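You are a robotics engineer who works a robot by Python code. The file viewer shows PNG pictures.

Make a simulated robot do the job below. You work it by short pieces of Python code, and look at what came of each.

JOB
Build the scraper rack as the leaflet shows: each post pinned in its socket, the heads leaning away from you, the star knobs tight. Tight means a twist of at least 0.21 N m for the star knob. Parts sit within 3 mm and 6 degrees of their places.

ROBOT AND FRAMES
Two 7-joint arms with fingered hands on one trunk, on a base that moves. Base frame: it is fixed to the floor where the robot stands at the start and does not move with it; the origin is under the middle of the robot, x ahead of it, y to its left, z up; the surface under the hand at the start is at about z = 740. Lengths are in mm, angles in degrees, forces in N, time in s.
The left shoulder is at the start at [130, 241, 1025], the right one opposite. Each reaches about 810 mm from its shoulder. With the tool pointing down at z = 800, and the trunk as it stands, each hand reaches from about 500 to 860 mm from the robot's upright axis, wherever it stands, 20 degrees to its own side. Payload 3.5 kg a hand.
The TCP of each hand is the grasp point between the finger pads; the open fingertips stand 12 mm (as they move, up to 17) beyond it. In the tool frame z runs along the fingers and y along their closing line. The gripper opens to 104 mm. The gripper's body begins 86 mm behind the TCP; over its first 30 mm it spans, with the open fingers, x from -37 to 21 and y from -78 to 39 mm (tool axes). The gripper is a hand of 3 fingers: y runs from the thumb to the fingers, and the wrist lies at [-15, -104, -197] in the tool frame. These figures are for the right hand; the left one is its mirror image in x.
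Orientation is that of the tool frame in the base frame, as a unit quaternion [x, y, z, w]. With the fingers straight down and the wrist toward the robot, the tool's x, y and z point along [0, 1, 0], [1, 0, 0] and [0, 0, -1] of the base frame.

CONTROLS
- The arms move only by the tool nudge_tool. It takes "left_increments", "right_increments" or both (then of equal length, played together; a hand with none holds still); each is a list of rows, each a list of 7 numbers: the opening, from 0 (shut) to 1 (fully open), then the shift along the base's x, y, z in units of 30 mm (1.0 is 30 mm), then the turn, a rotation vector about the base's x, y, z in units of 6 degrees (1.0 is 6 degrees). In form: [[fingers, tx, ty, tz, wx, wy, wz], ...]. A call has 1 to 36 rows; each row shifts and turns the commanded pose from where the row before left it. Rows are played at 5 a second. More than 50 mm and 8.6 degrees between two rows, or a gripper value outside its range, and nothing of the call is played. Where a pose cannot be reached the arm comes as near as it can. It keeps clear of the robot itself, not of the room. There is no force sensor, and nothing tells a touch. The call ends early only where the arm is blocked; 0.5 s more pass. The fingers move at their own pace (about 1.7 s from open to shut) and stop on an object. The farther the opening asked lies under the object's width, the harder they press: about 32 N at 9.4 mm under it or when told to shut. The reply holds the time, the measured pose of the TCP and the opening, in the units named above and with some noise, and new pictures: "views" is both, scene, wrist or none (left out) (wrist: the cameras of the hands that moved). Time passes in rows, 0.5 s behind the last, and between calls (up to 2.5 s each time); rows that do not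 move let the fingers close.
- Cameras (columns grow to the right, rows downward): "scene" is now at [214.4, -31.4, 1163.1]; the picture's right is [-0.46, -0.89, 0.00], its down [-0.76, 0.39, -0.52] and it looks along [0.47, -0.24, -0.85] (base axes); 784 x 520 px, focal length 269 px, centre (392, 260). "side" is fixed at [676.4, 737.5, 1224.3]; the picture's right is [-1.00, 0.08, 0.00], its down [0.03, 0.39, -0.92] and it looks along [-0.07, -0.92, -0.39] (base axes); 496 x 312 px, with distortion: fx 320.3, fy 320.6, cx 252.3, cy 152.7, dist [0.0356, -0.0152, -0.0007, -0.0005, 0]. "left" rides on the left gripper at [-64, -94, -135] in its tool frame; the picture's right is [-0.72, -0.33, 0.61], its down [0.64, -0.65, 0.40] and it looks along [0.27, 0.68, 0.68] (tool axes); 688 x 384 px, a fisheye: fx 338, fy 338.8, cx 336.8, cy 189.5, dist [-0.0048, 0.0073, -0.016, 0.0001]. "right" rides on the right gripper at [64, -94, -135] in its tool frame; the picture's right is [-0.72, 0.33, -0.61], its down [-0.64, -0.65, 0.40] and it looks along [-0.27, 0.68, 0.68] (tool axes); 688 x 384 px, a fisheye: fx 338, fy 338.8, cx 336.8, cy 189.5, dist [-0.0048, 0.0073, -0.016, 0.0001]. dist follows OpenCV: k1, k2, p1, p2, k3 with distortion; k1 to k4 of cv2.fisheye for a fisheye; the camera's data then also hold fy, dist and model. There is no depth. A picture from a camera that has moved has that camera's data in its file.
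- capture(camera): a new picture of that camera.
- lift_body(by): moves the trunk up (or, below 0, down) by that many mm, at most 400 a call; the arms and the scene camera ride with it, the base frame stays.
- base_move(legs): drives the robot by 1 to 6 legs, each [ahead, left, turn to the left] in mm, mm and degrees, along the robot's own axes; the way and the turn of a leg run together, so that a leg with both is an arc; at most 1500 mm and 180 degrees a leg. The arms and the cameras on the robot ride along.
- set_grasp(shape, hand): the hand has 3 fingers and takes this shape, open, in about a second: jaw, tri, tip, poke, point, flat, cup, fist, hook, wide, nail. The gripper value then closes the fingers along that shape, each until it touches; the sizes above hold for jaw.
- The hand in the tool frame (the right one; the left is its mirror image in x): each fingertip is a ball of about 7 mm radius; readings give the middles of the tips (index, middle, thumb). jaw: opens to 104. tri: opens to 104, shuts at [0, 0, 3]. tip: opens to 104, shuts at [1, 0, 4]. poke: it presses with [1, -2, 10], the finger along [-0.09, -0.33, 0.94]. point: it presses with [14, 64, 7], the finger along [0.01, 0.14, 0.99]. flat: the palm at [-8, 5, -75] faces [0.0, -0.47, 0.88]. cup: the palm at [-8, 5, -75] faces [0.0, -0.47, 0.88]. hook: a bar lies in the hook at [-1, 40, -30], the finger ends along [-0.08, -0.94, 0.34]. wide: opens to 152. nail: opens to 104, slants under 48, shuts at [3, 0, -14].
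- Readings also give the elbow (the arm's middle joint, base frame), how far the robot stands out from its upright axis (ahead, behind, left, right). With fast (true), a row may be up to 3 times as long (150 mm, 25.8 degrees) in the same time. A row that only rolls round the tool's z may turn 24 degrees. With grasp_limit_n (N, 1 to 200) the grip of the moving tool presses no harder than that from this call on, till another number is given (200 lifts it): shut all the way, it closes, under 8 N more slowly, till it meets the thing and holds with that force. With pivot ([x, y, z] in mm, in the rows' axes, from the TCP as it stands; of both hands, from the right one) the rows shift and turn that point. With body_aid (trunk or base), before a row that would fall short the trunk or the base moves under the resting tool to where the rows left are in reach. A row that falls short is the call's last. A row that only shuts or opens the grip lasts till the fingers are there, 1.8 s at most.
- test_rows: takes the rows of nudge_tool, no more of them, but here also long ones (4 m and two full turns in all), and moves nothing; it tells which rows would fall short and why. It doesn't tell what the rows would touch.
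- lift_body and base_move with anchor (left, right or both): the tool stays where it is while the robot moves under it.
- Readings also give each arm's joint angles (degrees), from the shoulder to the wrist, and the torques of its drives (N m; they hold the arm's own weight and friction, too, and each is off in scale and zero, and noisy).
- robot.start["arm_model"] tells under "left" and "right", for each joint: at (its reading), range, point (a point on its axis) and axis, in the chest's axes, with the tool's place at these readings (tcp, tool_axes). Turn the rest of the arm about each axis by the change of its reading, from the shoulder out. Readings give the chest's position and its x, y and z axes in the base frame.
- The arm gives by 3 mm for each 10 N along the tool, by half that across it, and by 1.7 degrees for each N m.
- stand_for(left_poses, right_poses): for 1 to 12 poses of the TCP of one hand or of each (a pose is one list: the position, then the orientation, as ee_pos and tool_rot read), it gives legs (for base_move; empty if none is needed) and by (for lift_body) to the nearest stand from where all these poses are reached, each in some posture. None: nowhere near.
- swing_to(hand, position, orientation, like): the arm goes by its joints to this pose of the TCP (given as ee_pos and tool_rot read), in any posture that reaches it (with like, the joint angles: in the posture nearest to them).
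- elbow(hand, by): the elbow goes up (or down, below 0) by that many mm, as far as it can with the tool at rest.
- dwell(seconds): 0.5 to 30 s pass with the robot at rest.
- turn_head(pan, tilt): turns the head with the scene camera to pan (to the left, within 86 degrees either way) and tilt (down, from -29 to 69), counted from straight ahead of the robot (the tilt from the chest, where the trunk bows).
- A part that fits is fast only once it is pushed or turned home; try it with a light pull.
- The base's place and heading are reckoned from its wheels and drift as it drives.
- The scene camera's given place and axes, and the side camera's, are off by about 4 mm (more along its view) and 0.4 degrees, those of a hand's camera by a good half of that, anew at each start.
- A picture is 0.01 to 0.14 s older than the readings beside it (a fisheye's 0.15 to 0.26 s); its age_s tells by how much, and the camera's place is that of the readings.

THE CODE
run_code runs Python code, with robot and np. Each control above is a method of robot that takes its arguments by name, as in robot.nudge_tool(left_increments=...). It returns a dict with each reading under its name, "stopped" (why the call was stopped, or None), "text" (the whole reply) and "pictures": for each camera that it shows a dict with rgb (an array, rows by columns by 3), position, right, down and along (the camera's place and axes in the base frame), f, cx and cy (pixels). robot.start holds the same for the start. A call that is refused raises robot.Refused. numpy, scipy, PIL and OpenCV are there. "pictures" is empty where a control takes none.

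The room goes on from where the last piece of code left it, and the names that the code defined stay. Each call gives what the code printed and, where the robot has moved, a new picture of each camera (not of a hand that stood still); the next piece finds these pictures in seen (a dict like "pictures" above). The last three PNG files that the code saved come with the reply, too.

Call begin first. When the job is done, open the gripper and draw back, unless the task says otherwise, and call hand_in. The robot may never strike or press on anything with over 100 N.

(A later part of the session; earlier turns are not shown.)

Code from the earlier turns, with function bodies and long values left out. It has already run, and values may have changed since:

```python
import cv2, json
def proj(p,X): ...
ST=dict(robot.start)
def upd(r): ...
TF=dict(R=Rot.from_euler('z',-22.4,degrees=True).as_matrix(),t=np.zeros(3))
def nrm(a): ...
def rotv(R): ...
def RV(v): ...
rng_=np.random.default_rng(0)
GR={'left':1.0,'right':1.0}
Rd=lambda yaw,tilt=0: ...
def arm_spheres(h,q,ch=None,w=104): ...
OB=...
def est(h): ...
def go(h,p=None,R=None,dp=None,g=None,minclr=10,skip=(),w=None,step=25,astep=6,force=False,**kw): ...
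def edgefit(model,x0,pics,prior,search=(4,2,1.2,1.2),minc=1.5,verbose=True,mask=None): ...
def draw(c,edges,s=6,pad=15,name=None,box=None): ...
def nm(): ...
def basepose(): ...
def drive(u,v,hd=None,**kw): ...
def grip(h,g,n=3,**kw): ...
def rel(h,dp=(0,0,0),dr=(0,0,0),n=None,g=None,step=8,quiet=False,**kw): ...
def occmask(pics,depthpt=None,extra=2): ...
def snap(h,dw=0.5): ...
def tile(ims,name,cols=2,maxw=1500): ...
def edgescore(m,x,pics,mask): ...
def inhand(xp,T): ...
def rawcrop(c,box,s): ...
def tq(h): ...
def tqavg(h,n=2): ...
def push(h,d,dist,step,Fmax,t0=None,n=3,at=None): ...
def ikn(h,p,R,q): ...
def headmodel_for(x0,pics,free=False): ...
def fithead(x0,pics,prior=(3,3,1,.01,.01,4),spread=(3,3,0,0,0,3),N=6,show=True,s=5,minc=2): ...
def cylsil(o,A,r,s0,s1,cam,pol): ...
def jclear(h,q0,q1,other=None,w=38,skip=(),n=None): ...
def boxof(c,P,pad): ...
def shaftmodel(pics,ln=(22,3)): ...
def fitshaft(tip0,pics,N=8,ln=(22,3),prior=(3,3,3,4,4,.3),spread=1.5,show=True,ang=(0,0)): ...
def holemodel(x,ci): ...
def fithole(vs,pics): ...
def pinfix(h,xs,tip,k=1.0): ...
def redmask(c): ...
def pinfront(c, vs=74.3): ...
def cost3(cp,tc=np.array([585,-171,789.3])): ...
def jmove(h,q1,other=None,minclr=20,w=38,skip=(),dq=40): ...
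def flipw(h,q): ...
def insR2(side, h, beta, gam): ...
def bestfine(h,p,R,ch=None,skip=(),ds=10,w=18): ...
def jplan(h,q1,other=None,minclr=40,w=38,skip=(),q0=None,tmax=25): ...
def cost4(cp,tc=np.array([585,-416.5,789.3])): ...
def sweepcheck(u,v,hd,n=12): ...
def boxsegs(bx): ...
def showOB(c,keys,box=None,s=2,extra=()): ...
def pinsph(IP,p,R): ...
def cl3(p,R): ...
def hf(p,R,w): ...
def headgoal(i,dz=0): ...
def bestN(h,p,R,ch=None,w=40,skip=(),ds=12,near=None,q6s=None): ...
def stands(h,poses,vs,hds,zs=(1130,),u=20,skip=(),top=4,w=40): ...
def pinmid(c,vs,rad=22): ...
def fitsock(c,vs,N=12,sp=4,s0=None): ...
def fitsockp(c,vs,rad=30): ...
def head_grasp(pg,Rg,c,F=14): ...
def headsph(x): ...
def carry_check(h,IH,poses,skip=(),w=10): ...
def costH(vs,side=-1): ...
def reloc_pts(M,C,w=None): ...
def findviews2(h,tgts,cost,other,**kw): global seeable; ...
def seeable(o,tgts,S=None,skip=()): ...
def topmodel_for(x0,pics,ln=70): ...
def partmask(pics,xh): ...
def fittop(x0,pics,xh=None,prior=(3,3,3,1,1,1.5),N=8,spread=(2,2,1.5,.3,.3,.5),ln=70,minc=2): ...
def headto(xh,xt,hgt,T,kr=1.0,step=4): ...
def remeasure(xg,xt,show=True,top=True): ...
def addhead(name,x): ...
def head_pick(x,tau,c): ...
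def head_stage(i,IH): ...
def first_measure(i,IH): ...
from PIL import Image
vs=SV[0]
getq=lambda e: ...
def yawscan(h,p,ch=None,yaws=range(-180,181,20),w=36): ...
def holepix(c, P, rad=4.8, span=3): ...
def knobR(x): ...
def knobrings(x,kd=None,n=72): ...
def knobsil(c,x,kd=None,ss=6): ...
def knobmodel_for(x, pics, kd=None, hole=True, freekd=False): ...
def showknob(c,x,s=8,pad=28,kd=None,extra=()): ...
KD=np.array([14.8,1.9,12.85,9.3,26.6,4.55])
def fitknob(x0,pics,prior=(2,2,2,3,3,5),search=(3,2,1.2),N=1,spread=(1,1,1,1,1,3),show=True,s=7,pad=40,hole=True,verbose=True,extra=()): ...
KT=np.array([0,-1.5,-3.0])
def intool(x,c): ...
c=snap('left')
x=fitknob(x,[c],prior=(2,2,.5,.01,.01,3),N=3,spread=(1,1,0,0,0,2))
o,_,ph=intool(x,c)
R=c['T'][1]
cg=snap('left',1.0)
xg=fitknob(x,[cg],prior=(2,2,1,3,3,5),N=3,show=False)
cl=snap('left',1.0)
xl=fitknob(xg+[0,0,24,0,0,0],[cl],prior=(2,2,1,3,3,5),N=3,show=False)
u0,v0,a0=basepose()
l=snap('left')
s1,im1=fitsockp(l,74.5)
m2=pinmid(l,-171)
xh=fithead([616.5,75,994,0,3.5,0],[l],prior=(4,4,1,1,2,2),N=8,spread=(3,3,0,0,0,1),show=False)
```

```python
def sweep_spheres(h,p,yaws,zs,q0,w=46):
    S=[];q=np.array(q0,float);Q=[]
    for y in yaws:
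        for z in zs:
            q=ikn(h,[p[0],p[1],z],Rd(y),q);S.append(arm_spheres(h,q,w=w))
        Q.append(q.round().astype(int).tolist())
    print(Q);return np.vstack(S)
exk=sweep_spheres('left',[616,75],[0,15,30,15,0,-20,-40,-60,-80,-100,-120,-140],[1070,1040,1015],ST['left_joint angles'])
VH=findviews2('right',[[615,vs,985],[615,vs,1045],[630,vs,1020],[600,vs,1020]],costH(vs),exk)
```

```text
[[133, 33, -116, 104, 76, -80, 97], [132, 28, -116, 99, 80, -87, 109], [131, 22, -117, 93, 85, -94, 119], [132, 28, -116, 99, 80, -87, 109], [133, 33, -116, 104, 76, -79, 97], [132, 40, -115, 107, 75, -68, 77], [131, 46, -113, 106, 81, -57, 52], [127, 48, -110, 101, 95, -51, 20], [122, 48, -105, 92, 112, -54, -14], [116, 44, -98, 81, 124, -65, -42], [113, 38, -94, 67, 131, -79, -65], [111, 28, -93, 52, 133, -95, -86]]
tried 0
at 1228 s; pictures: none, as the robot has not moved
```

```python
def costK(vs,side=-1,uu=-.1,zc=1010):
    tc=np.array([616,vs,zc])
    def c(cp):
        d=cp-tc;return .25*np.linalg.norm(d)+1.5*np.degrees(np.arccos(np.clip(nrm(d)@nrm([uu,side,0.0]),-1,1)))+rng_.uniform(0,15)
    return c
KTG=lambda vs:[[612,vs-10,999],[615,vs,1045],[632,vs,1025],[598,vs,1020]]
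VH=findviews2('right',KTG(vs),costK(vs),exk,minclr=18)
```

```text
0 57 cam [ 600.  -71. 1027.] tcp [ 506.   74. 1067.] z [0.14 0.95 0.28] q=[102, -4, -111, 38, 10, 97, -48] m=18 hand=(26.9, 'hd2_1', 27) arm=(37.5, 'leaf', 12) self=81 el=[ 281. -181. 1127.]
1 60 cam [ 597.  -62. 1033.] tcp [ 500.   76. 1087.] z [0.1  0.86 0.51] q=[107, -4, -127, 46, 33, 95, -71] m=19 hand=(28.6, 'leaf', 26) arm=(19.2, 'leaf', 13) self=81 el=[ 279. -187. 1144.]
2 65 cam [ 571.  -47. 1024.] tcp [563. 115. 951.] z [0.35 0.93 0.15] q=[101, 6, -111, 75, -18, 26, -78] m=29 hand=(24.5, 'leaf', 26) arm=(21.4, 'leaf', 13) self=106 el=[ 260. -230. 1120.]
3 66 cam [ 573.  -36. 1040.] tcp [549. 134. 997.] z [0.25 0.91 0.32] q=[109, 1, -124, 74, 28, 36, -111] m=23 hand=(27.4, 'leaf', 26) arm=(27.1, 'leaf', 13) self=90 el=[ 269. -209. 1159.]
4 66 cam [ 573.  -32. 1023.] tcp [ 508.  132. 1014.] z [0.21 0.93 0.32] q=[110, 1, -123, 70, 21, 56, -86] m=24 hand=(22.7, 'leaf', 26) arm=(23.6, 'leaf', 14) self=90 el=[ 269. -210. 1162.]
5 67 cam [569. -39. 982.] tcp [559. 134. 949.] z [0.22 0.88 0.43] q=[50, -10, -36, 66, 86, -64, 104] m=13 hand=(28.9, 'leaf', 26) arm=(21.8, 'leaf', 13) self=35 el=[ 205. -122.  918.]
6 67 cam [ 554.  -38. 1001.] tcp [ 547.  138. 1019.] z [0.46 0.74 0.49] q=[64, 4, -60, 80, 115, -44, 139] m=27 hand=(36.1, 'leaf', 26) arm=(31.8, 'leaf', 13) self=87 el=[ 216. -199.  958.]
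7 68 cam [ 572.  -98. 1012.] tcp [ 512.   58. 1071.] z [0.32 0.94 0.14] q=[106, 1, -115, 46, 19, 92, -31] m=23 hand=(24.9, 'hd2_0', 27) arm=(38.4, 'leaf', 13) self=91 el=[ 271. -208. 1143.]
8 73 cam [ 596.  -93. 1048.] tcp [ 505.   59. 1043.] z [0.16 0.99 0.03] q=[105, 1, -103, 46, -9, 91, -41] m=24 hand=(32.5, 'hd2_1', 27) arm=(66.2, 'leaf', 13) self=90 el=[ 272. -204. 1143.]
9 75 cam [ 563.  -39. 1049.] tcp [ 506.  129. 1038.] z [0.33 0.93 0.14] q=[113, 5, -116, 74, 8, 54, -58] m=28 hand=(61.8, 'leaf', 26) arm=(63.0, 'leaf', 14) self=95 el=[ 259. -223. 1182.]
10 76 cam [ 580.  -97. 1044.] tcp [498.  49. 985.] z [0.1  0.99 0.02] q=[107, 10, -111, 66, -16, 69, -67] m=33 hand=(21.9, 'leaf', 25) arm=(33.5, 'leaf', 14) self=111 el=[ 250. -247. 1151.]
11 77 cam [ 605. -113. 1060.] tcp [534.  32. 988.] z [ 0.19  0.98 -0.09] q=[113, 3, -122, 56, -7, 71, -67] m=25 hand=(33.6, 'hd2_1', 27) arm=(62.1, 'leaf', 14) self=92 el=[ 263. -218. 1178.]
tried 45
at 1228 s; pictures: none, as the robot has not moved
```

```python
qv=getq(VH[0]);q8=getq(VH[8])
oth=arm_spheres('left',ST['left_joint angles'],w=30)
W=jplan('right',q8,oth,minclr=30);print([np.round(w).astype(int).tolist() for w in W]);print(jclear('right',q8,qv,oth))
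for w in W: jmove('right',w,other=oth,minclr=24)
jmove('right',qv,other=oth,minclr=18)
go('left',[610,115,1075],Rd(25),minclr=20,step=15,astep=4)
l=snap('left');r=snap('right')
Image.fromarray(r['rgb']).resize((1376,768)).save(nm())
```

```text
via [ 115.   25. -104.   67.  -10.   89.   15.] [ 456.  -76. 1077.] (61.4, 'leaf', 27) (32.1, 'stud2', 27)
[[115, 25, -104, 67, -10, 89, 15], [105, 1, -103, 46, -9, 91, -41]]
(26.9, 'hd2_1', 27)
jpath (61.4, 'leaf', 27)
r at [ 454.   -78.5 1082.1] q [114, 25, -100, 67, -12, 90, 17]
jpath (35.4, 'stud2', 27)
r at [ 502.1   55.4 1042.9] q [104, 1, -103, 46, -10, 91, -42]
jpath (29.0, 'hd2_1', 27)
r at [ 504.2   70.9 1071.6] q [100, -3, -105, 38, 5, 97, -47]
l at [ 609.3  115.1 1072.6] err [-0.7  0.1 -2.4] [-0.1  0.1 -0. ] w 24.5 q [139, 32, -113, 100, 86, -98, 111] clr (43.4, 'hd1_1', 0)
at 1239 s; pictures: scene, right, left, side, p0138.png
```

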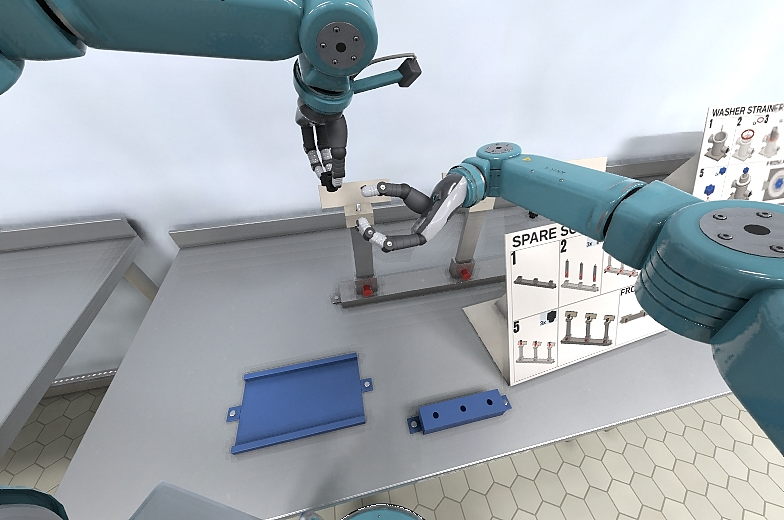

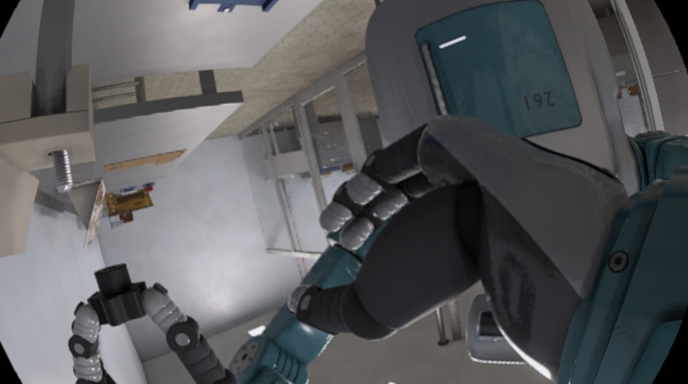

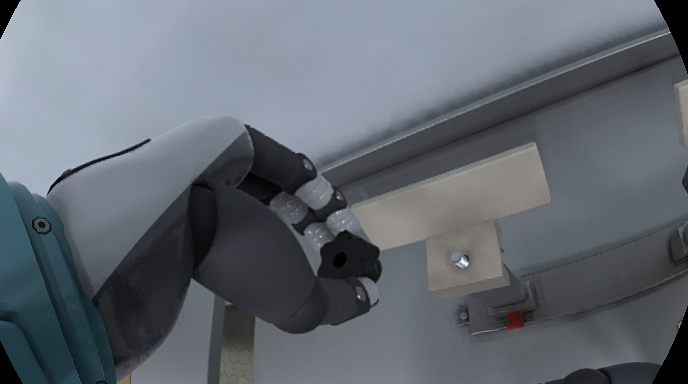

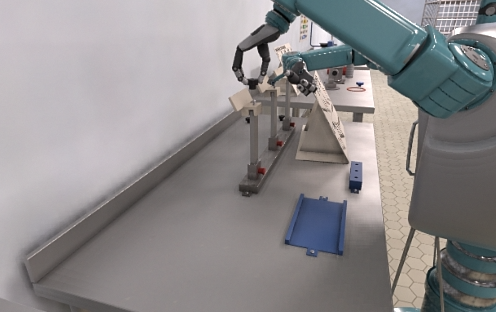

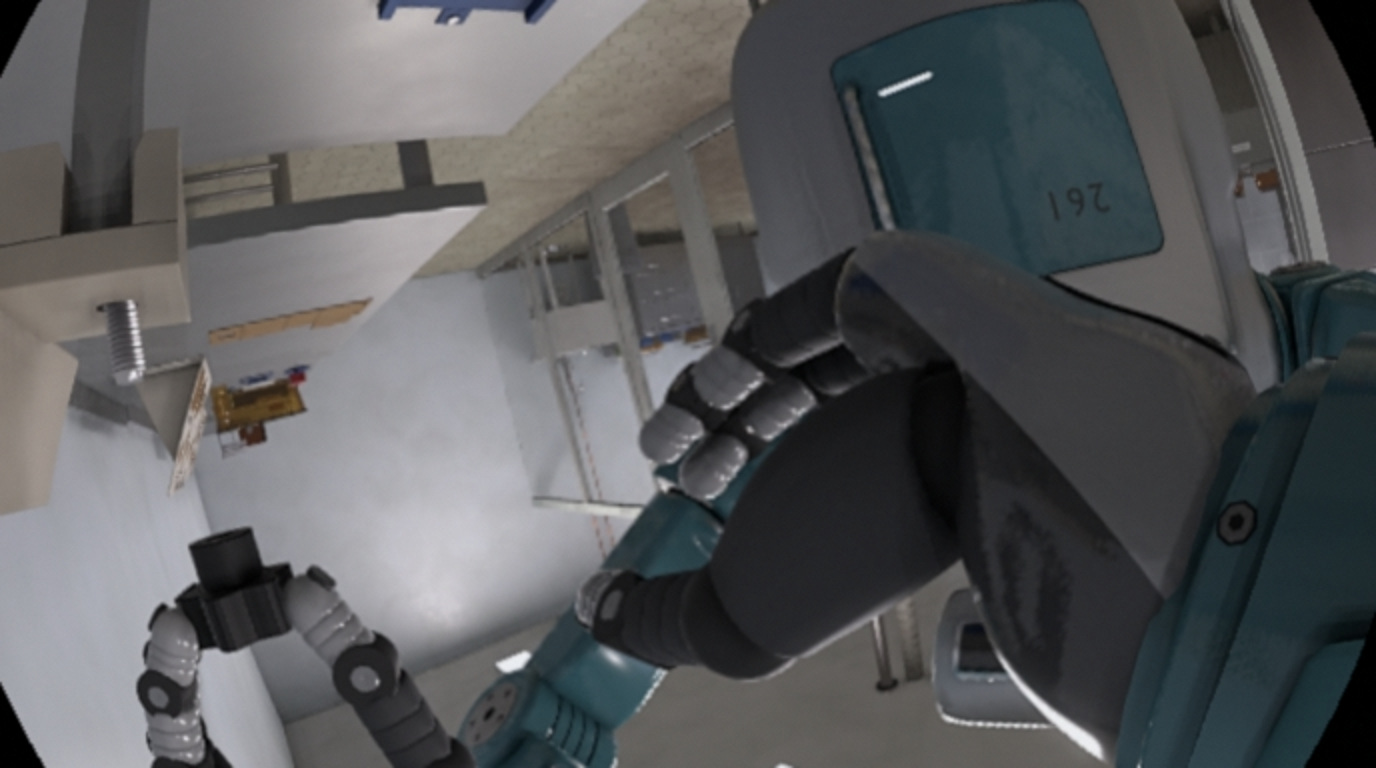

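```python
def rect(c,tgt,half=(35,40),ppm=9,segs=(),pts=(),up=(0,0,1),gam=.7):
    # upright pinhole view of the plane through tgt that faces the camera
    tgt=np.array(tgt,float);a=nrm(tgt-c['position']);e1=nrm(np.cross(a,up));e2=np.cross(a,e1)
    xs=np.arange(-half[0],half[0],1/ppm);ys=np.arange(-half[1],half[1],1/ppm);X,Y=np.meshgrid(xs,ys)
    uv=proj(c,(tgt+X[...,None]*e1+Y[...,None]*e2).reshape(-1,3)).reshape(*X.shape,2).astype(np.float32)
    im=cv2.remap(c['rgb'],uv[...,0],uv[...,1],cv2.INTER_CUBIC).astype(float);lo,hi=np.percentile(im,[.3,99.7]);im=(np.clip((im-lo)/(hi-lo+1e-6),0,1)**gam*255).astype(np.uint8).copy()
    D=np.linalg.norm(tgt-c['position'])
    def T_(P):
        d=np.atleast_2d(P)-c['position'];d=d/(d@a)[:,None]*D;return np.c_[(d@e1+half[0])*ppm,(d@e2+half[1])*ppm]
    for P in segs:cv2.polylines(im,[np.round(T_(np.array(P,float))).astype(np.int32)],False,(255,255,0),1)
    for P in pts:cv2.circle(im,tuple(int(round(v)) for v in T_(np.array(P,float))[0]),2,(0,255,0),-1)
    return im
def knobsegs(x,kd=None):
    rg=knobrings(x,kd);return [np.vstack([r,r[:1]]) for r in(rg[0],rg[1],rg[2],rg[3],rg[4])]
def knob_from_tool(o,T,ph=0):
    p,R=T;Rk=np.c_[R[:,0],-R[:,1],-R[:,2]]@RV([0,0,-ph]);yaw=np.degrees(np.arctan2(Rk[1,0],Rk[0,0]));t=rotv(Rk@RV([0,0,-yaw]))
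    return np.r_[p+R@o,t[:2],yaw]
x0=knob_from_tool([.2,-1,-2.5],l['T'],1.5)
x=fitknob(x0,[l,r],N=6,show=False);print(intool(x,l))
xx=np.r_[x,KD];om=occmask([l,r],extra=0)
for it in range(2):
    m=knobmodel_for(xx[:6],[l,r],xx[6:],freekd=True)
    xx=edgefit(m,xx,[l,r],[1,1,1,3,3,3,.05,.05,.3,1,1,.3],search=(2,1.5,1.2),mask=om)
tile([showknob(l,xx[:6],kd=xx[6:],s=7,pad=40),rect(r,xx[:3]-[0,0,13],segs=knobsegs(xx[:6],xx[6:]))],nm())
```

```text
knob [ 607.17  116.13 1075.25    1.49    0.26  110.88] [576, 549, 549, 539, 527]
(array([ 1.94, -1.82, -1.99]), array([1.55, 0.47]), np.float64(4.026671455958308))
fit [ 607.44  116.69 1074.92   -0.41    1.04  110.25   14.84    1.92   12.86    9.3    26.03    4.55] sd [0.11 0.16 0.1  0.51 0.29 0.6  0.05 0.05 0.15 0.05 0.15 0.3 ] n 60 med 0.11
fit [ 607.62  117.54 1074.43   -3.23    1.44  109.89   14.91    1.91   13.4     9.39   25.24    4.55] sd [0.07 0.1  0.07 0.32 0.2  0.51 0.05 0.04 0.11 0.05 0.1  0.3 ] n 77 med 0.15
at 1239 s; pictures: p0139.png
```

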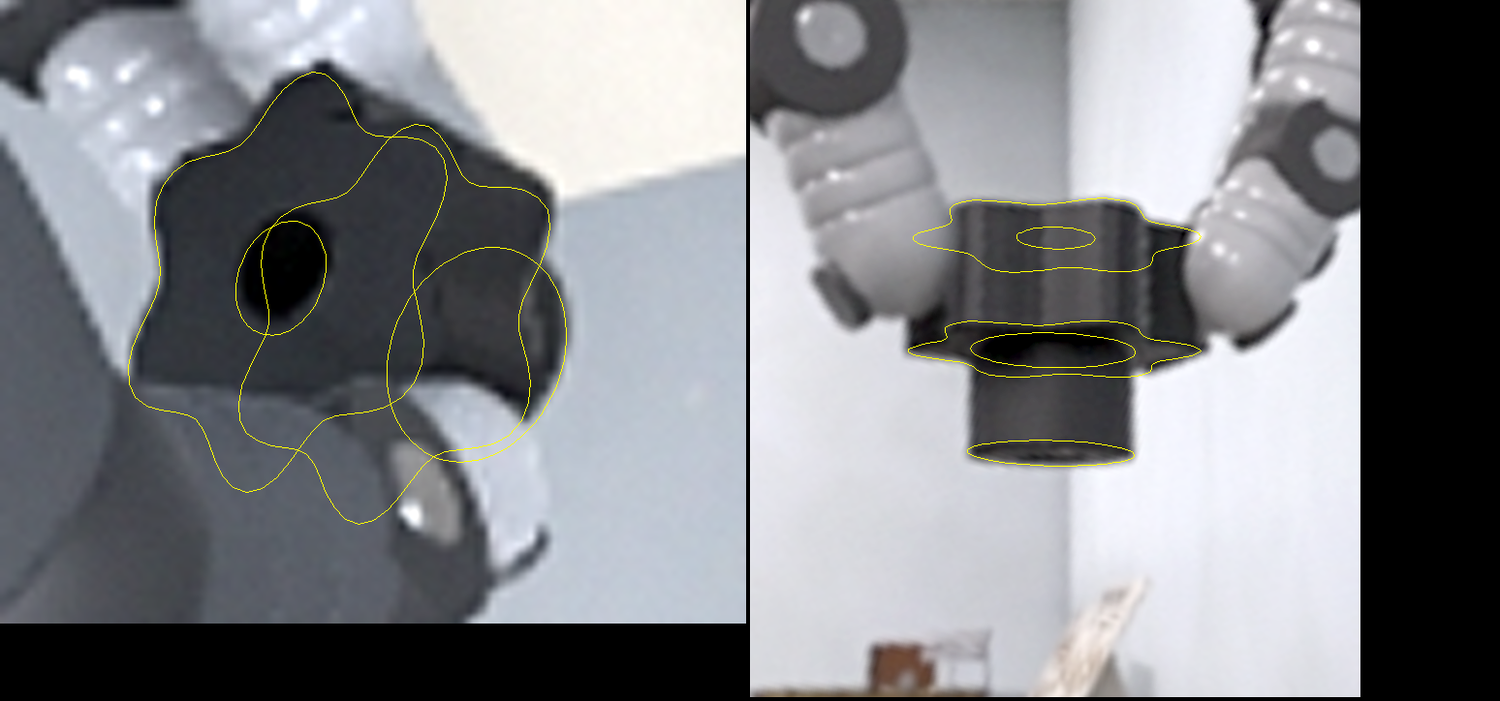

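```python
KD=np.array([14.8,1.9,12.9,9.35,26.0,4.4])
def nearmask(pics,P,extra=0,lead=8):
    ps=[]
    for c in pics:
        d=dict(c);D=np.linalg.norm(np.array(P)-c['position']);o=c['occ'];d['occ']=o[np.linalg.norm(o[:,:3]-c['position'],axis=1)<D-lead];ps.append(d)
    return occmask(ps,extra=extra)
def fitknob(x0,pics,prior=(2,2,2,1.5,1.5,5),search=(3,2,1.2),N=1,spread=(1,1,1,1,1,3),show=False,s=7,pad=40,hole=True,verbose=True,extra=()):
    x0=np.array(x0,float);om=nearmask(pics,x0[:3]);bs=[];prior=np.array(prior,float);m0=knobmodel_for(x0,pics,hole=hole)
    for k in range(N):
        x=x0+(k>0)*rng_.normal(size=6)*spread
        try:
            for it in range(2):
                m=knobmodel_for(x,pics,hole=hole);xs=x.copy();xs[3:5]=x0[3:5] if it else xs[3:5]
                x=edgefit(m,xs,pics,prior,search=search if it==0 else search[1:],mask=om,verbose=False)
            bs.append((edgescore(m,x,pics,om)-2*(((x-x0)/prior)**2).sum(),x))
        except Exception as e:err=e
    if not bs:raise err
    bs.sort(key=lambda t:-t[0]);x=bs[0][1]
    if verbose:print('knob',x.round(2),[int(b[0]) for b in bs[:5]])
    if show:tile([showknob(c,x,s=s,pad=pad,extra=extra) for c in pics],nm())
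    return x
def studsegs(s,pitch=.8):
    R=RV([0,pitch,0]);t=np.linspace(0,2*np.pi,25);e=np.c_[np.cos(t),np.sin(t),0*t]
    return [s+(e*3.0)@R.T,s+(e*4-[0,0,1.2])@R.T,s+(e*4-[0,0,14])@R.T]
def fitstud(s0,pics,prior=(2,2,2),N=6,sp=1.5,pitch=.8,ln=12):
    R=RV([0,pitch,0]);s0=np.array(s0,float);om=nearmask(pics,s0)
    def m(s,ci):
        cam=pics[ci]['position'];d=cam-s0;el=np.degrees(np.arctan2(d[2],np.hypot(d[0],d[1])));E=[]
        if el<35:
            S,_,e=cylsil(np.array(s),-R[:,2],3.9,2,ln,cam,0);E+=S
            E+=[(s+e*2+nrm(np.r_[-d[:2],0])*2.4,s-e*2+nrm(np.r_[-d[:2],0])*2.4,0,s-R[:,2]*5)]
        else:
            t=np.linspace(0,2*np.pi,11);P=s+np.c_[np.cos(t),np.sin(t),0*t]*3.1
            E+=[(P[i],P[i+1],0,np.array(s)) for i in range(10)]
        return E
    bs=[]
    for k in range(N):
        try:s=edgefit(m,s0+(k>0)*rng_.normal(size=3)*sp,pics,prior,search=(3,2,1.2),mask=om,verbose=False,minc=1)
        except Exception:continue
        bs.append((edgescore(m,s,pics,om),s))
    bs.sort(key=lambda t:-t[0]);print('stud',[(int(b[0]),b[1].round(1).tolist()) for b in bs[:4]]);return bs[0][1]
x=fitknob(x0,[l,r],N=5);print(intool(x,l))
S1=fitstud([616,75,1011],[l,r],N=10)
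tile([showknob(l,x,s=7,pad=40),rect(r,x[:3]-[0,0,13],segs=knobsegs(x)),rect(l,S1,(20,20),16,segs=studsegs(S1),up=(1,0,0)),rect(r,S1,(20,20),16,segs=studsegs(S1))],nm())
```

```text
knob [ 608.47  116.35 1074.87   -0.06    0.14  112.36] [903, 902, 886, 675, 514]
(array([ 1.59, -0.55, -1.61]), array([ 0.09, -0.08]), np.float64(2.544343209568183))
stud [(143, [618.0, 75.3, 1010.3]), (141, [616.3, 74.7, 1010.6]), (140, [616.3, 74.6, 1010.6]), (140, [616.3, 74.6, 1010.6])]
at 1239 s; pictures: p0140.png
```

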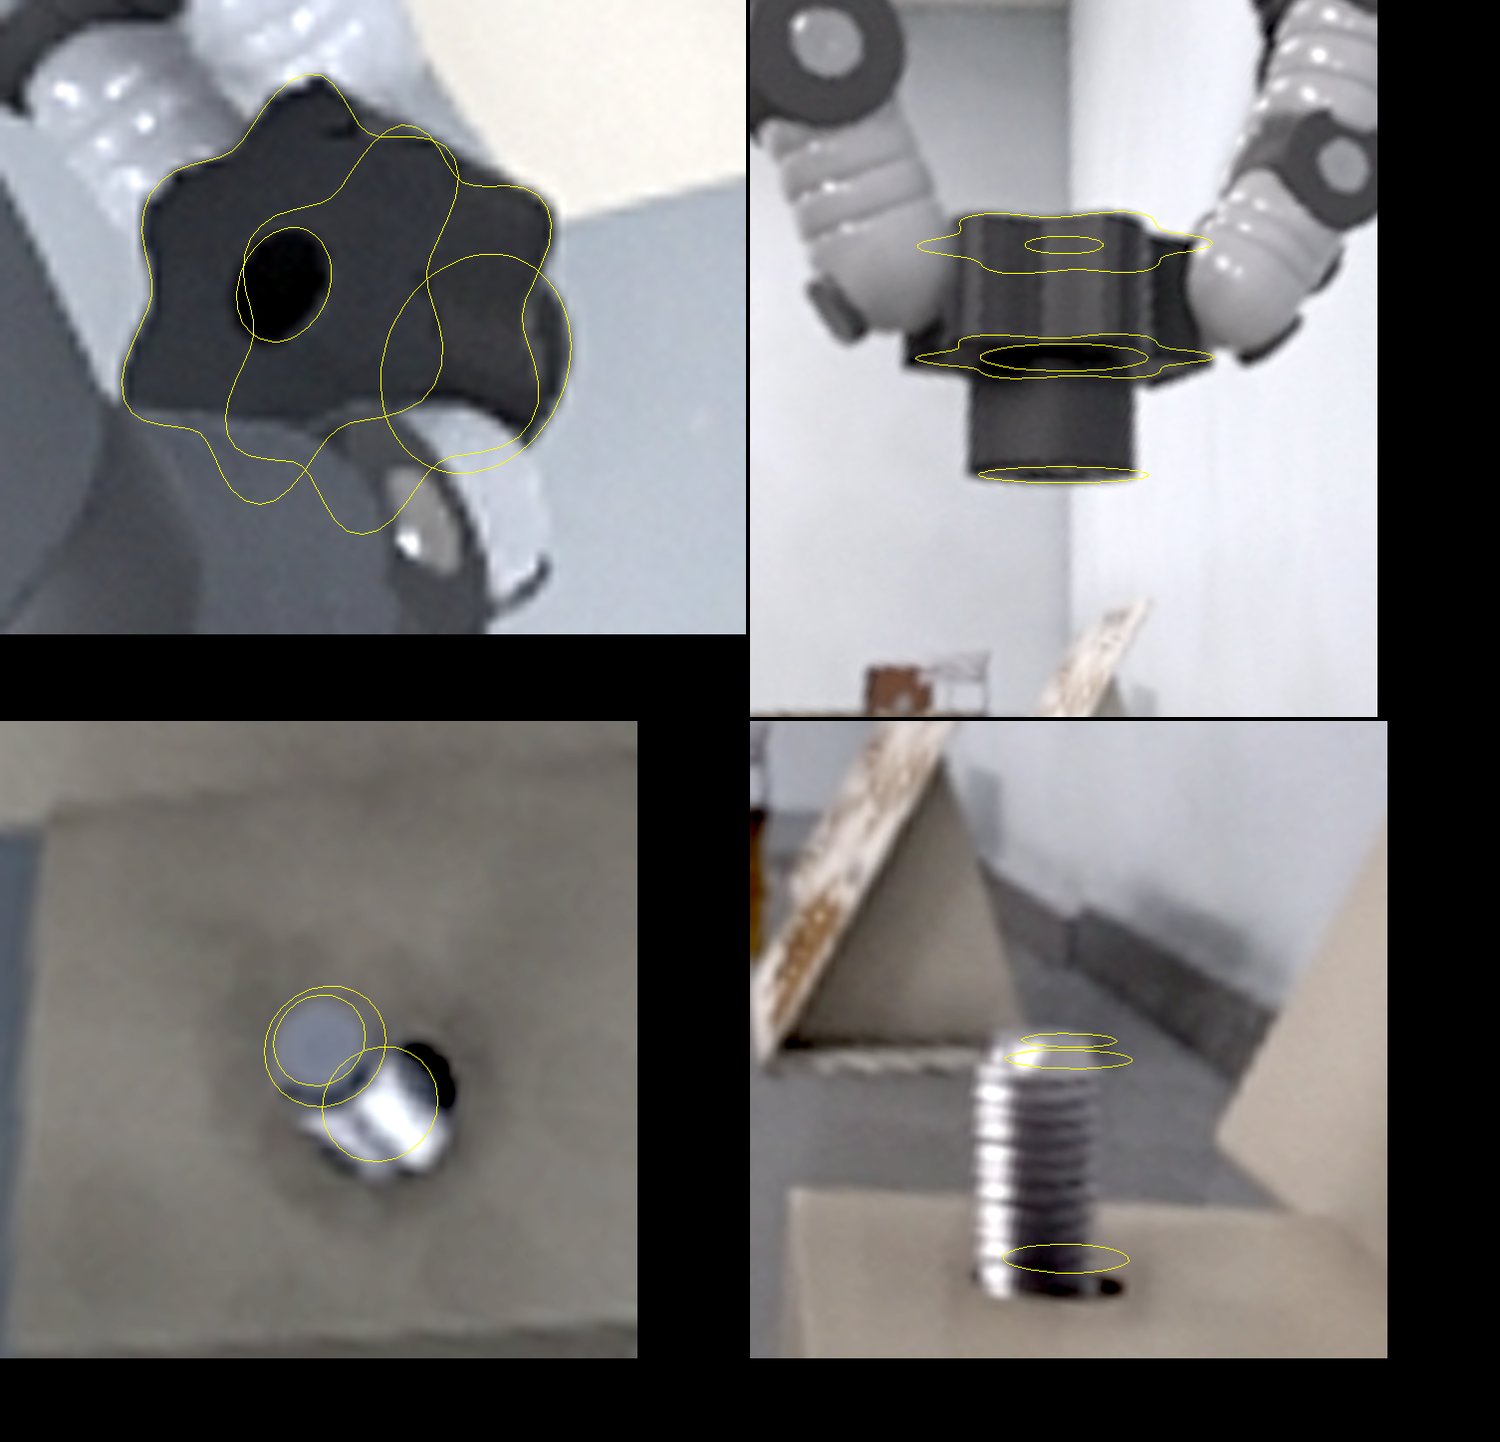

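```python
xh1=fithead([617,75,995,0,4.5,-.5],[l],prior=(2,2,.5,1,1,1),N=3,spread=(1,1,0,0,0,1),show=False)
print('stud rel head',S1-xh1[:3])
rel('left',[9.2,-41,-15],step=6);rel('left',[0,0,-17.5],step=4)
l=snap('left');r=snap('right')
def side(r,tgt,half=(42,40),ppm=10,segs=(),pts=()):
    return rect(r,tgt,half,ppm,segs=segs,pts=pts)
x=knob_from_tool([1.6,-.55,-1.6],l['T'],2.5)
xl=fitknob(x,[l],prior=(1,1,.1,.1,.1,3),N=2);xr=fitknob(x,[r],prior=(2,.1,2,.1,1.5,.1),N=5,spread=(1.5,0,1,0,0,0))
xh2=fithead(xh1,[l],prior=(2,2,.3,.3,.3,.3),N=3,spread=(1,1,0,0,0,0),show=False);Sl=S1+xh2[:3]-xh1[:3]
Sr=fitstud([616.2,75,1010.5],[r],prior=(1.5,.1,1.5),N=6,sp=.8)
print('left: knob-stud',xl[:3]-Sl,' right:',xr[:3]-Sr)
tile([draw(l,headmodel_for(xh2,[l])(xh2,0),s=4,pad=8),side(r,Sr+[0,0,12],segs=knobsegs(xr)+studsegs(Sr))],nm())
```

```text
[1597, 1596, 1596]
fit [617.88  74.5  996.8    0.94   5.51  -0.08] sd [0.05 0.04 0.09 0.12 0.12 0.07] n 256 med 0.38
stud rel head [ 0.12  0.76 13.47]
l at [ 617.6   74.9 1058.4] w 24.5 tq [12.39, -1.08, 5.14, -2.26, -0.63, -0.12, 0.11]
l at [ 618.7   73.2 1041.4] w 24.5 tq [12.32, -0.48, 4.76, -2.05, -0.63, -0.08, 0.06]
knob [ 617.26   74.07 1042.41   -0.06    0.09  114.52] [367, 363]
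knob [ 616.11   74.23 1042.94   -0.11    0.22  112.38] [552, 551, 541, 421, 277]
[955, 954, 954]
fit [617.54  74.38 996.05   0.36   4.87  -0.94] sd [0.07 0.05 0.1  0.1  0.15 0.07] n 164 med 0.3
stud [(91, [615.3, 75.5, 1009.7]), (89, [615.4, 75.7, 1010.7]), (83, [616.4, 75.0, 1009.8]), (83, [616.3, 74.7, 1009.9])]
left: knob-stud [-0.39 -1.07 32.89]  right: [ 0.8  -1.25 33.27]
at 1243 s; pictures: scene, left, side, p0141.png
```

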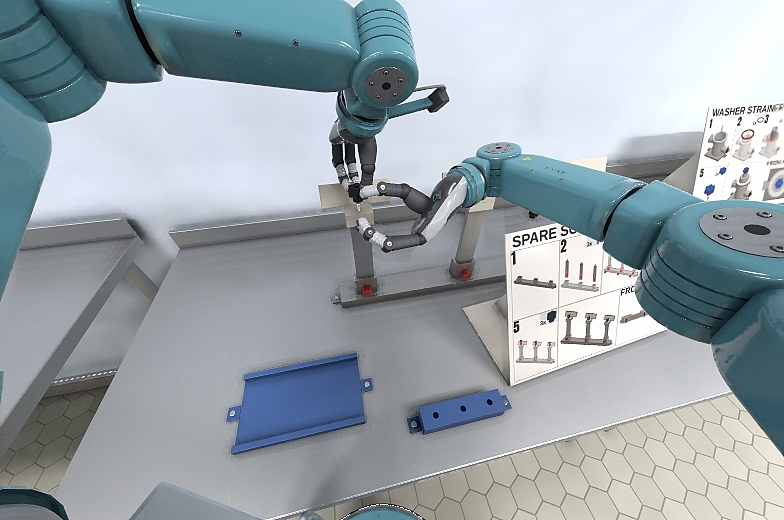

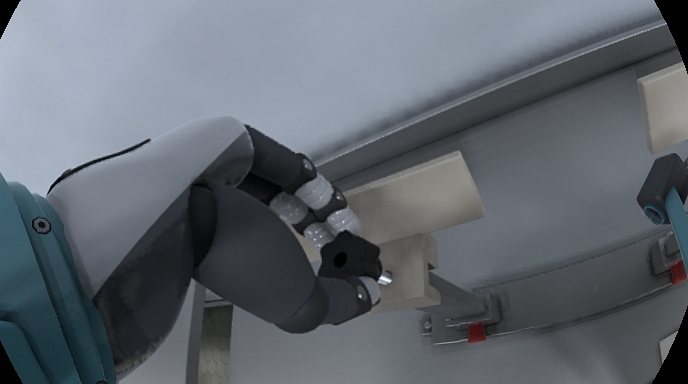

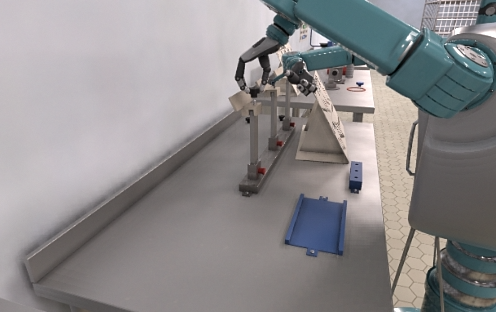

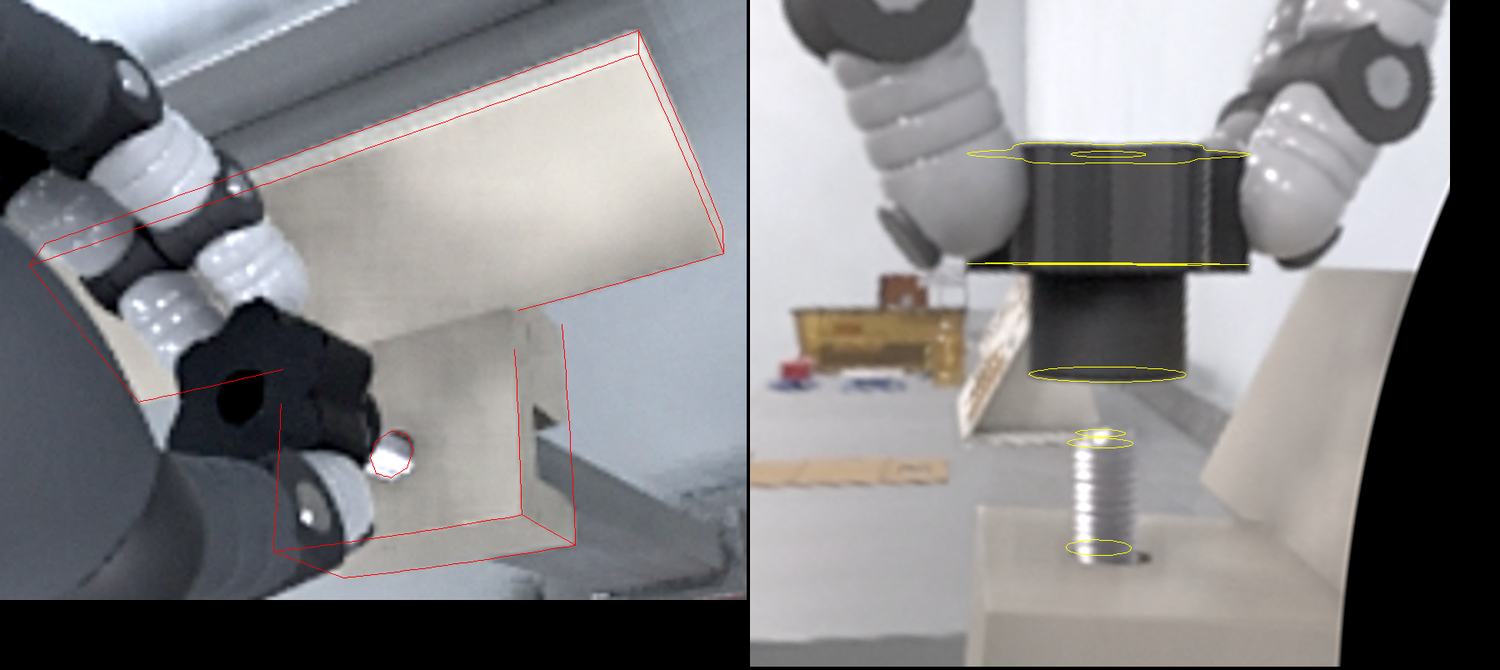

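```python
rel('left',[0,.8,-3],n=3)
t0=tqavg('left',3)
push('left',[0,0,-1],12,1,2.5,t0)
l=snap('left');r=snap('right')
x=knob_from_tool([1.6,-.55,-1.6],l['T'],2.5)
xr=fitknob(x,[r],prior=(2,.1,2,.1,1.5,.1),N=5,spread=(1.5,0,1,0,0,0))
tile([rawcrop(l,(280,190,440,330),4.6),side(r,Sr+[0,0,12],segs=knobsegs(xr)+studsegs(Sr))],nm())
```

```text
l at [ 619.5   74.1 1037.4] w 24.5 tq [12.91, -1.26, 4.9, -2.04, -0.64, -0.16, 0.02]
1.0 [ 618.4   74.5 1036.5] F [-0.8  0.   1. ] w 24.3
2.0 [ 618.6   74.6 1035.4] F [-0.1 -0.2 -0.1] w 24.3
3.0 [ 618.2   75.5 1034.9] F [ 0.   0.2 -0.9] w 24.3
4.0 [ 618.1   75.4 1034.8] F [-0.2  0.   0.4] w 24.3
5.0 [ 618.4   75.2 1033.8] F [ 0.4  0.4 -0.5] w 24.3
6.0 [ 619.8   74.5 1032.3] F [0.1 0.1 0.3] w 24.3
7.0 [ 619.8   74.5 1032.3] F [-0.6  0.2  0.7] w 24.3
8.0 [ 619.2   74.9 1031.3] F [-0.   0.1  0.1] w 24.3
9.0 [ 619.2   74.9 1029.4] F [-0.2  0.6  0.5] w 24.3
10.0 [ 618.3   75.4 1028.8] F [ 0.9 -0.1 -1.2] w 24.3
11.0 [ 618.3   73.7 1027.8] F [ 0.2  0.3 -0.3] w 24.3
12.0 [ 618.5   73.9 1025.7] F [ 0.7 -0.3 -0.7] w 24.3
knob [ 616.67   75.71 1028.03   -0.06    0.01  112.44] [577, 567, 563, 563, 519]
at 1256 s; pictures: scene, left, side, p0142.png
```

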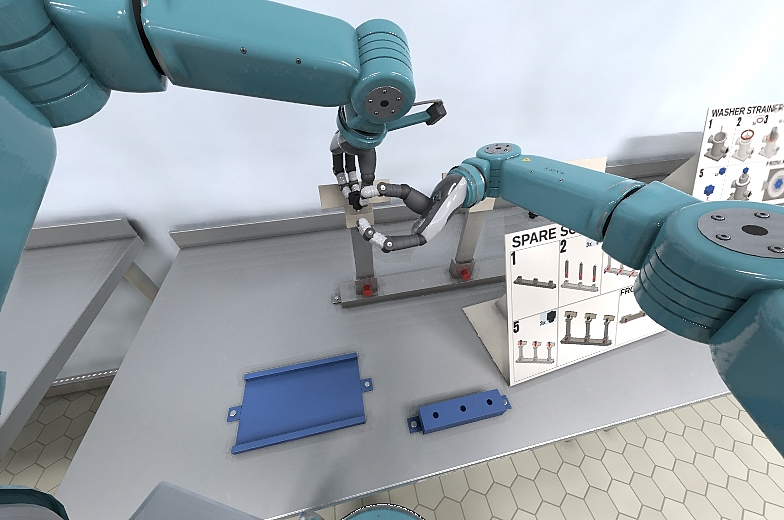

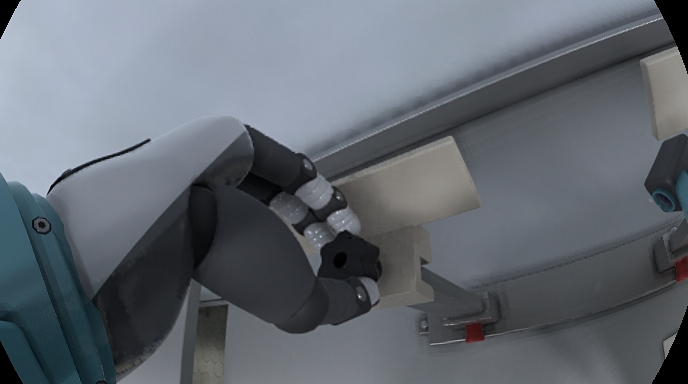

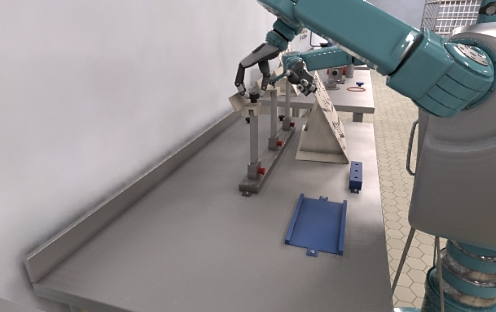

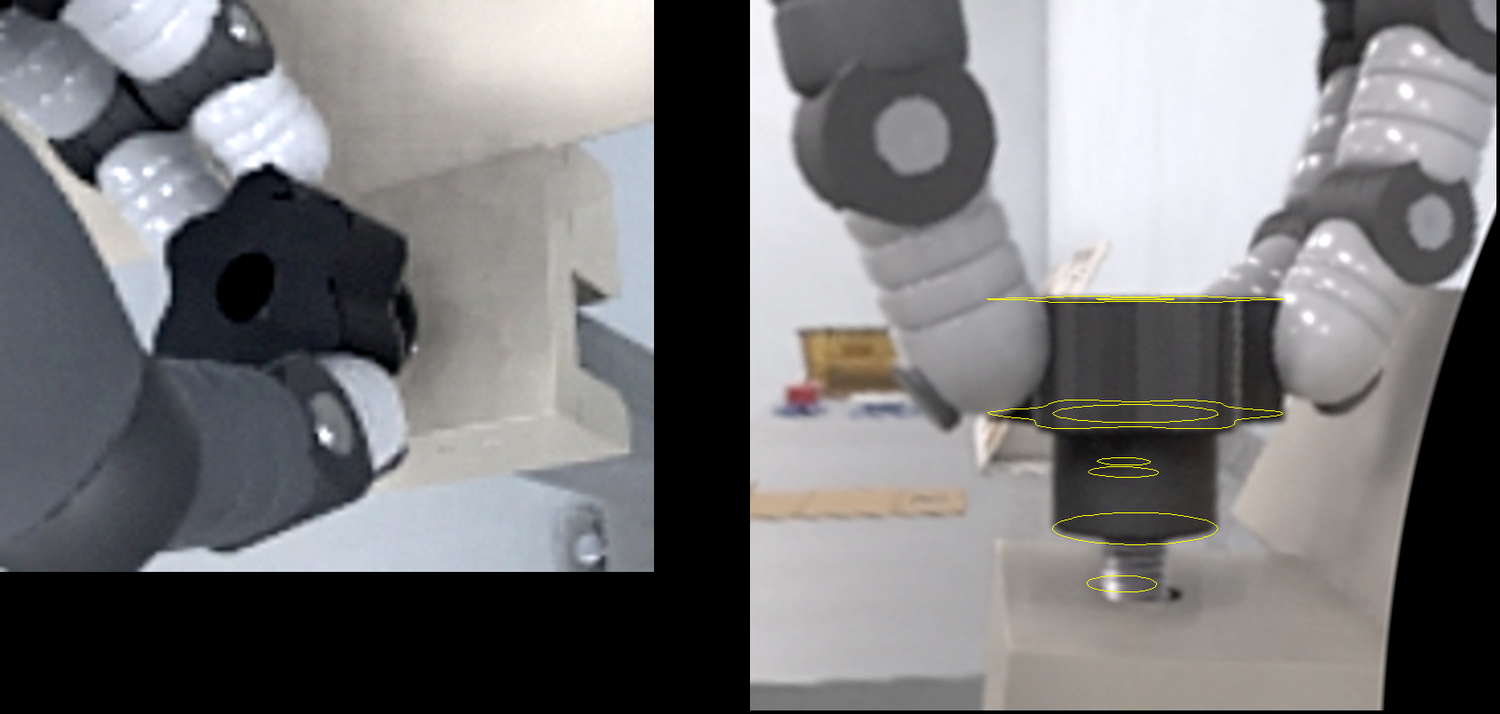

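```python
s,F=push('left',[0,0,-1],8,1,2.5,t0)
l=snap('left');r=snap('right')
x=knob_from_tool([1.6,-.55,-1.6],l['T'],2.5)
xr=fitknob(x,[r],prior=(2,.1,2,.1,1.5,.1),N=5,spread=(1.5,0,1,0,0,0))
tile([rawcrop(l,(280,190,440,330),4.6),side(r,Sr+[0,0,12],segs=knobsegs(xr))],nm())
```

```text
1.0 [ 618.5   73.9 1025.7] F [-0.1  0.  -0.1] w 24.3
2.0 [ 618.9   74.6 1024.8] F [-0.2  0.3  0. ] w 24.3
3.0 [ 618.1   74.4 1023.4] F [-0.2  0.2  1.3] w 24.7
4.0 [ 618.1   74.3 1023.4] F [ 0.3  0.4 -0.2] w 24.4
5.0 [ 618.2   74.  1023.1] F [-0.1  0.5 -1.7] w 24.4
6.0 [ 619.    74.4 1022.8] F [ 0.   0.6 -2.5] w 24.2
knob [ 616.78   75.87 1025.35   -0.14    0.62  112.28] [513, 492, 470, 428, 265]
at 1262 s; pictures: scene, left, side, p0143.png
```

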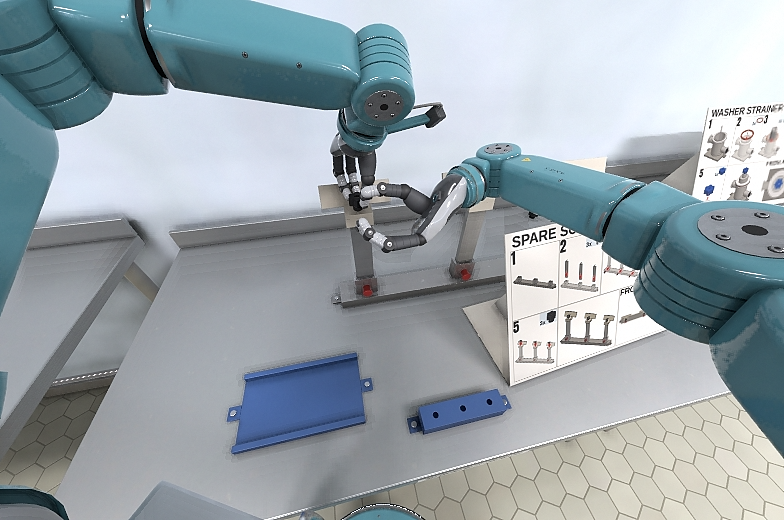

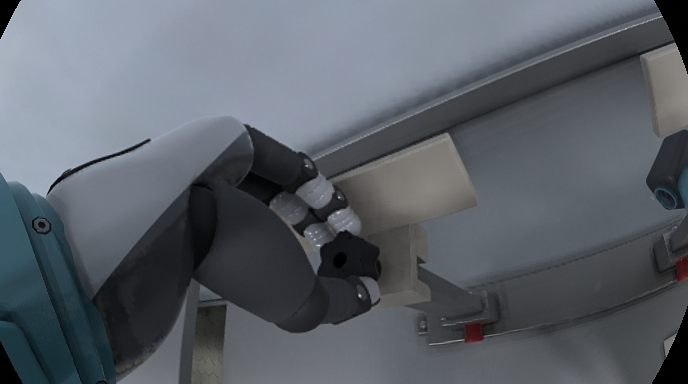

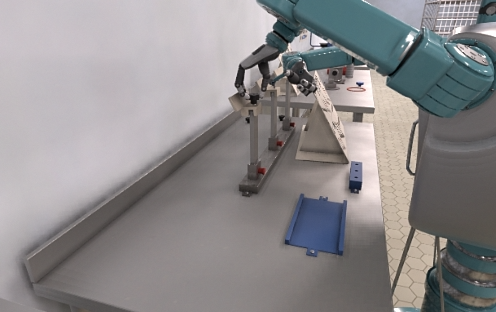

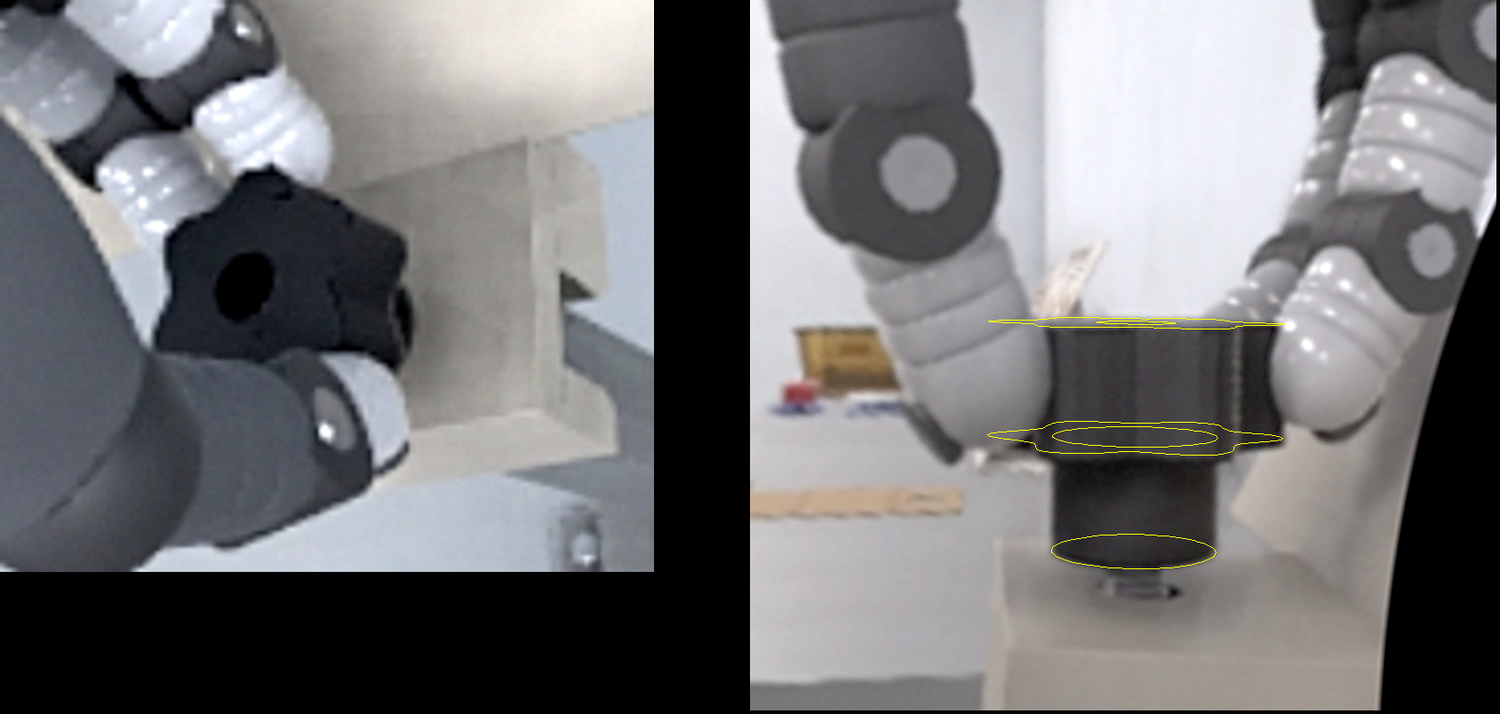

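```python
def turn(h,deg,dz=0,piv=(0.6,-.9,0),step=10,g=None):
    # roll about the vertical through the knob's axis (deg<0: clockwise from above)
    p,R=est(h);n=int(np.ceil(abs(deg)/step))
    rows=[[GR[h] if g is None else g,0,0,dz/n/30,0,0,deg/n/6]]*n
    r=upd(robot.nudge_tool(**{h+'_increments':rows},views='none',pivot=(TF['R']@(R@np.array(piv,float))).tolist()))
    if r['stopped']:print('STOPPED',r['stopped'])
    return r
def yawof(h):
    R=est(h)[1];return np.degrees(np.arctan2(R[1,1],R[0,1]))
ims=[]
for k in range(4):
    turn('left',-40,-.15,step=5)
    r=snap('right');l=snap('left',0.5)
    print(round(yawof('left'),1),est('left')[0].round(1),ST['left_gripper_width'],ST['left_fingertips'],ST['left_joint torques'],np.round(ST['left_joint angles']).tolist())
    ims.append(side(r,Sr+[0,0,6],half=(36,30),ppm=10))
tile(ims,nm())
```

```text
-15.1 [ 617.    73.7 1022.1] 24.0 [[-9.3, 17.5, 2.6], [9.7, 18.6, 4.6], [-0.6, -21.0, 2.6]] [10.47, -1.89, 4.65, -1.56, -0.3, 0.0, -0.02] [133.0, 39.0, -113.0, 106.0, 76.0, -73.0, 80.0]
-54.8 [ 617.    74.4 1022.8] 24.0 [[-9.3, 17.5, 2.6], [9.7, 18.6, 4.6], [-0.6, -21.0, 2.6]] [10.26, -2.47, 4.99, -0.95, -0.1, 0.22, -0.01] [128.0, 48.0, -107.0, 102.0, 91.0, -56.0, 28.0]
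-94.9 [ 615.9   75.  1022.9] 23.3 [[-7.2, 17.5, 3.4], [8.3, 19.1, 3.7], [-0.6, -21.0, 2.6]] [11.18, -2.11, 4.98, -0.02, 0.18, 0.24, 0.01] [118.0, 46.0, -97.0, 84.0, 120.0, -65.0, -34.0]
-135.0 [ 616.1   75.1 1022.7] 24.0 [[-7.2, 17.5, 3.4], [8.3, 19.1, 3.7], [-0.6, -21.0, 2.6]] [13.32, -1.12, 3.86, -0.24, 0.35, 0.09, -0.01] [112.0, 31.0, -90.0, 56.0, 131.0, -93.0, -79.0]
at 1274 s; pictures: scene, left, side, p0144.png
```

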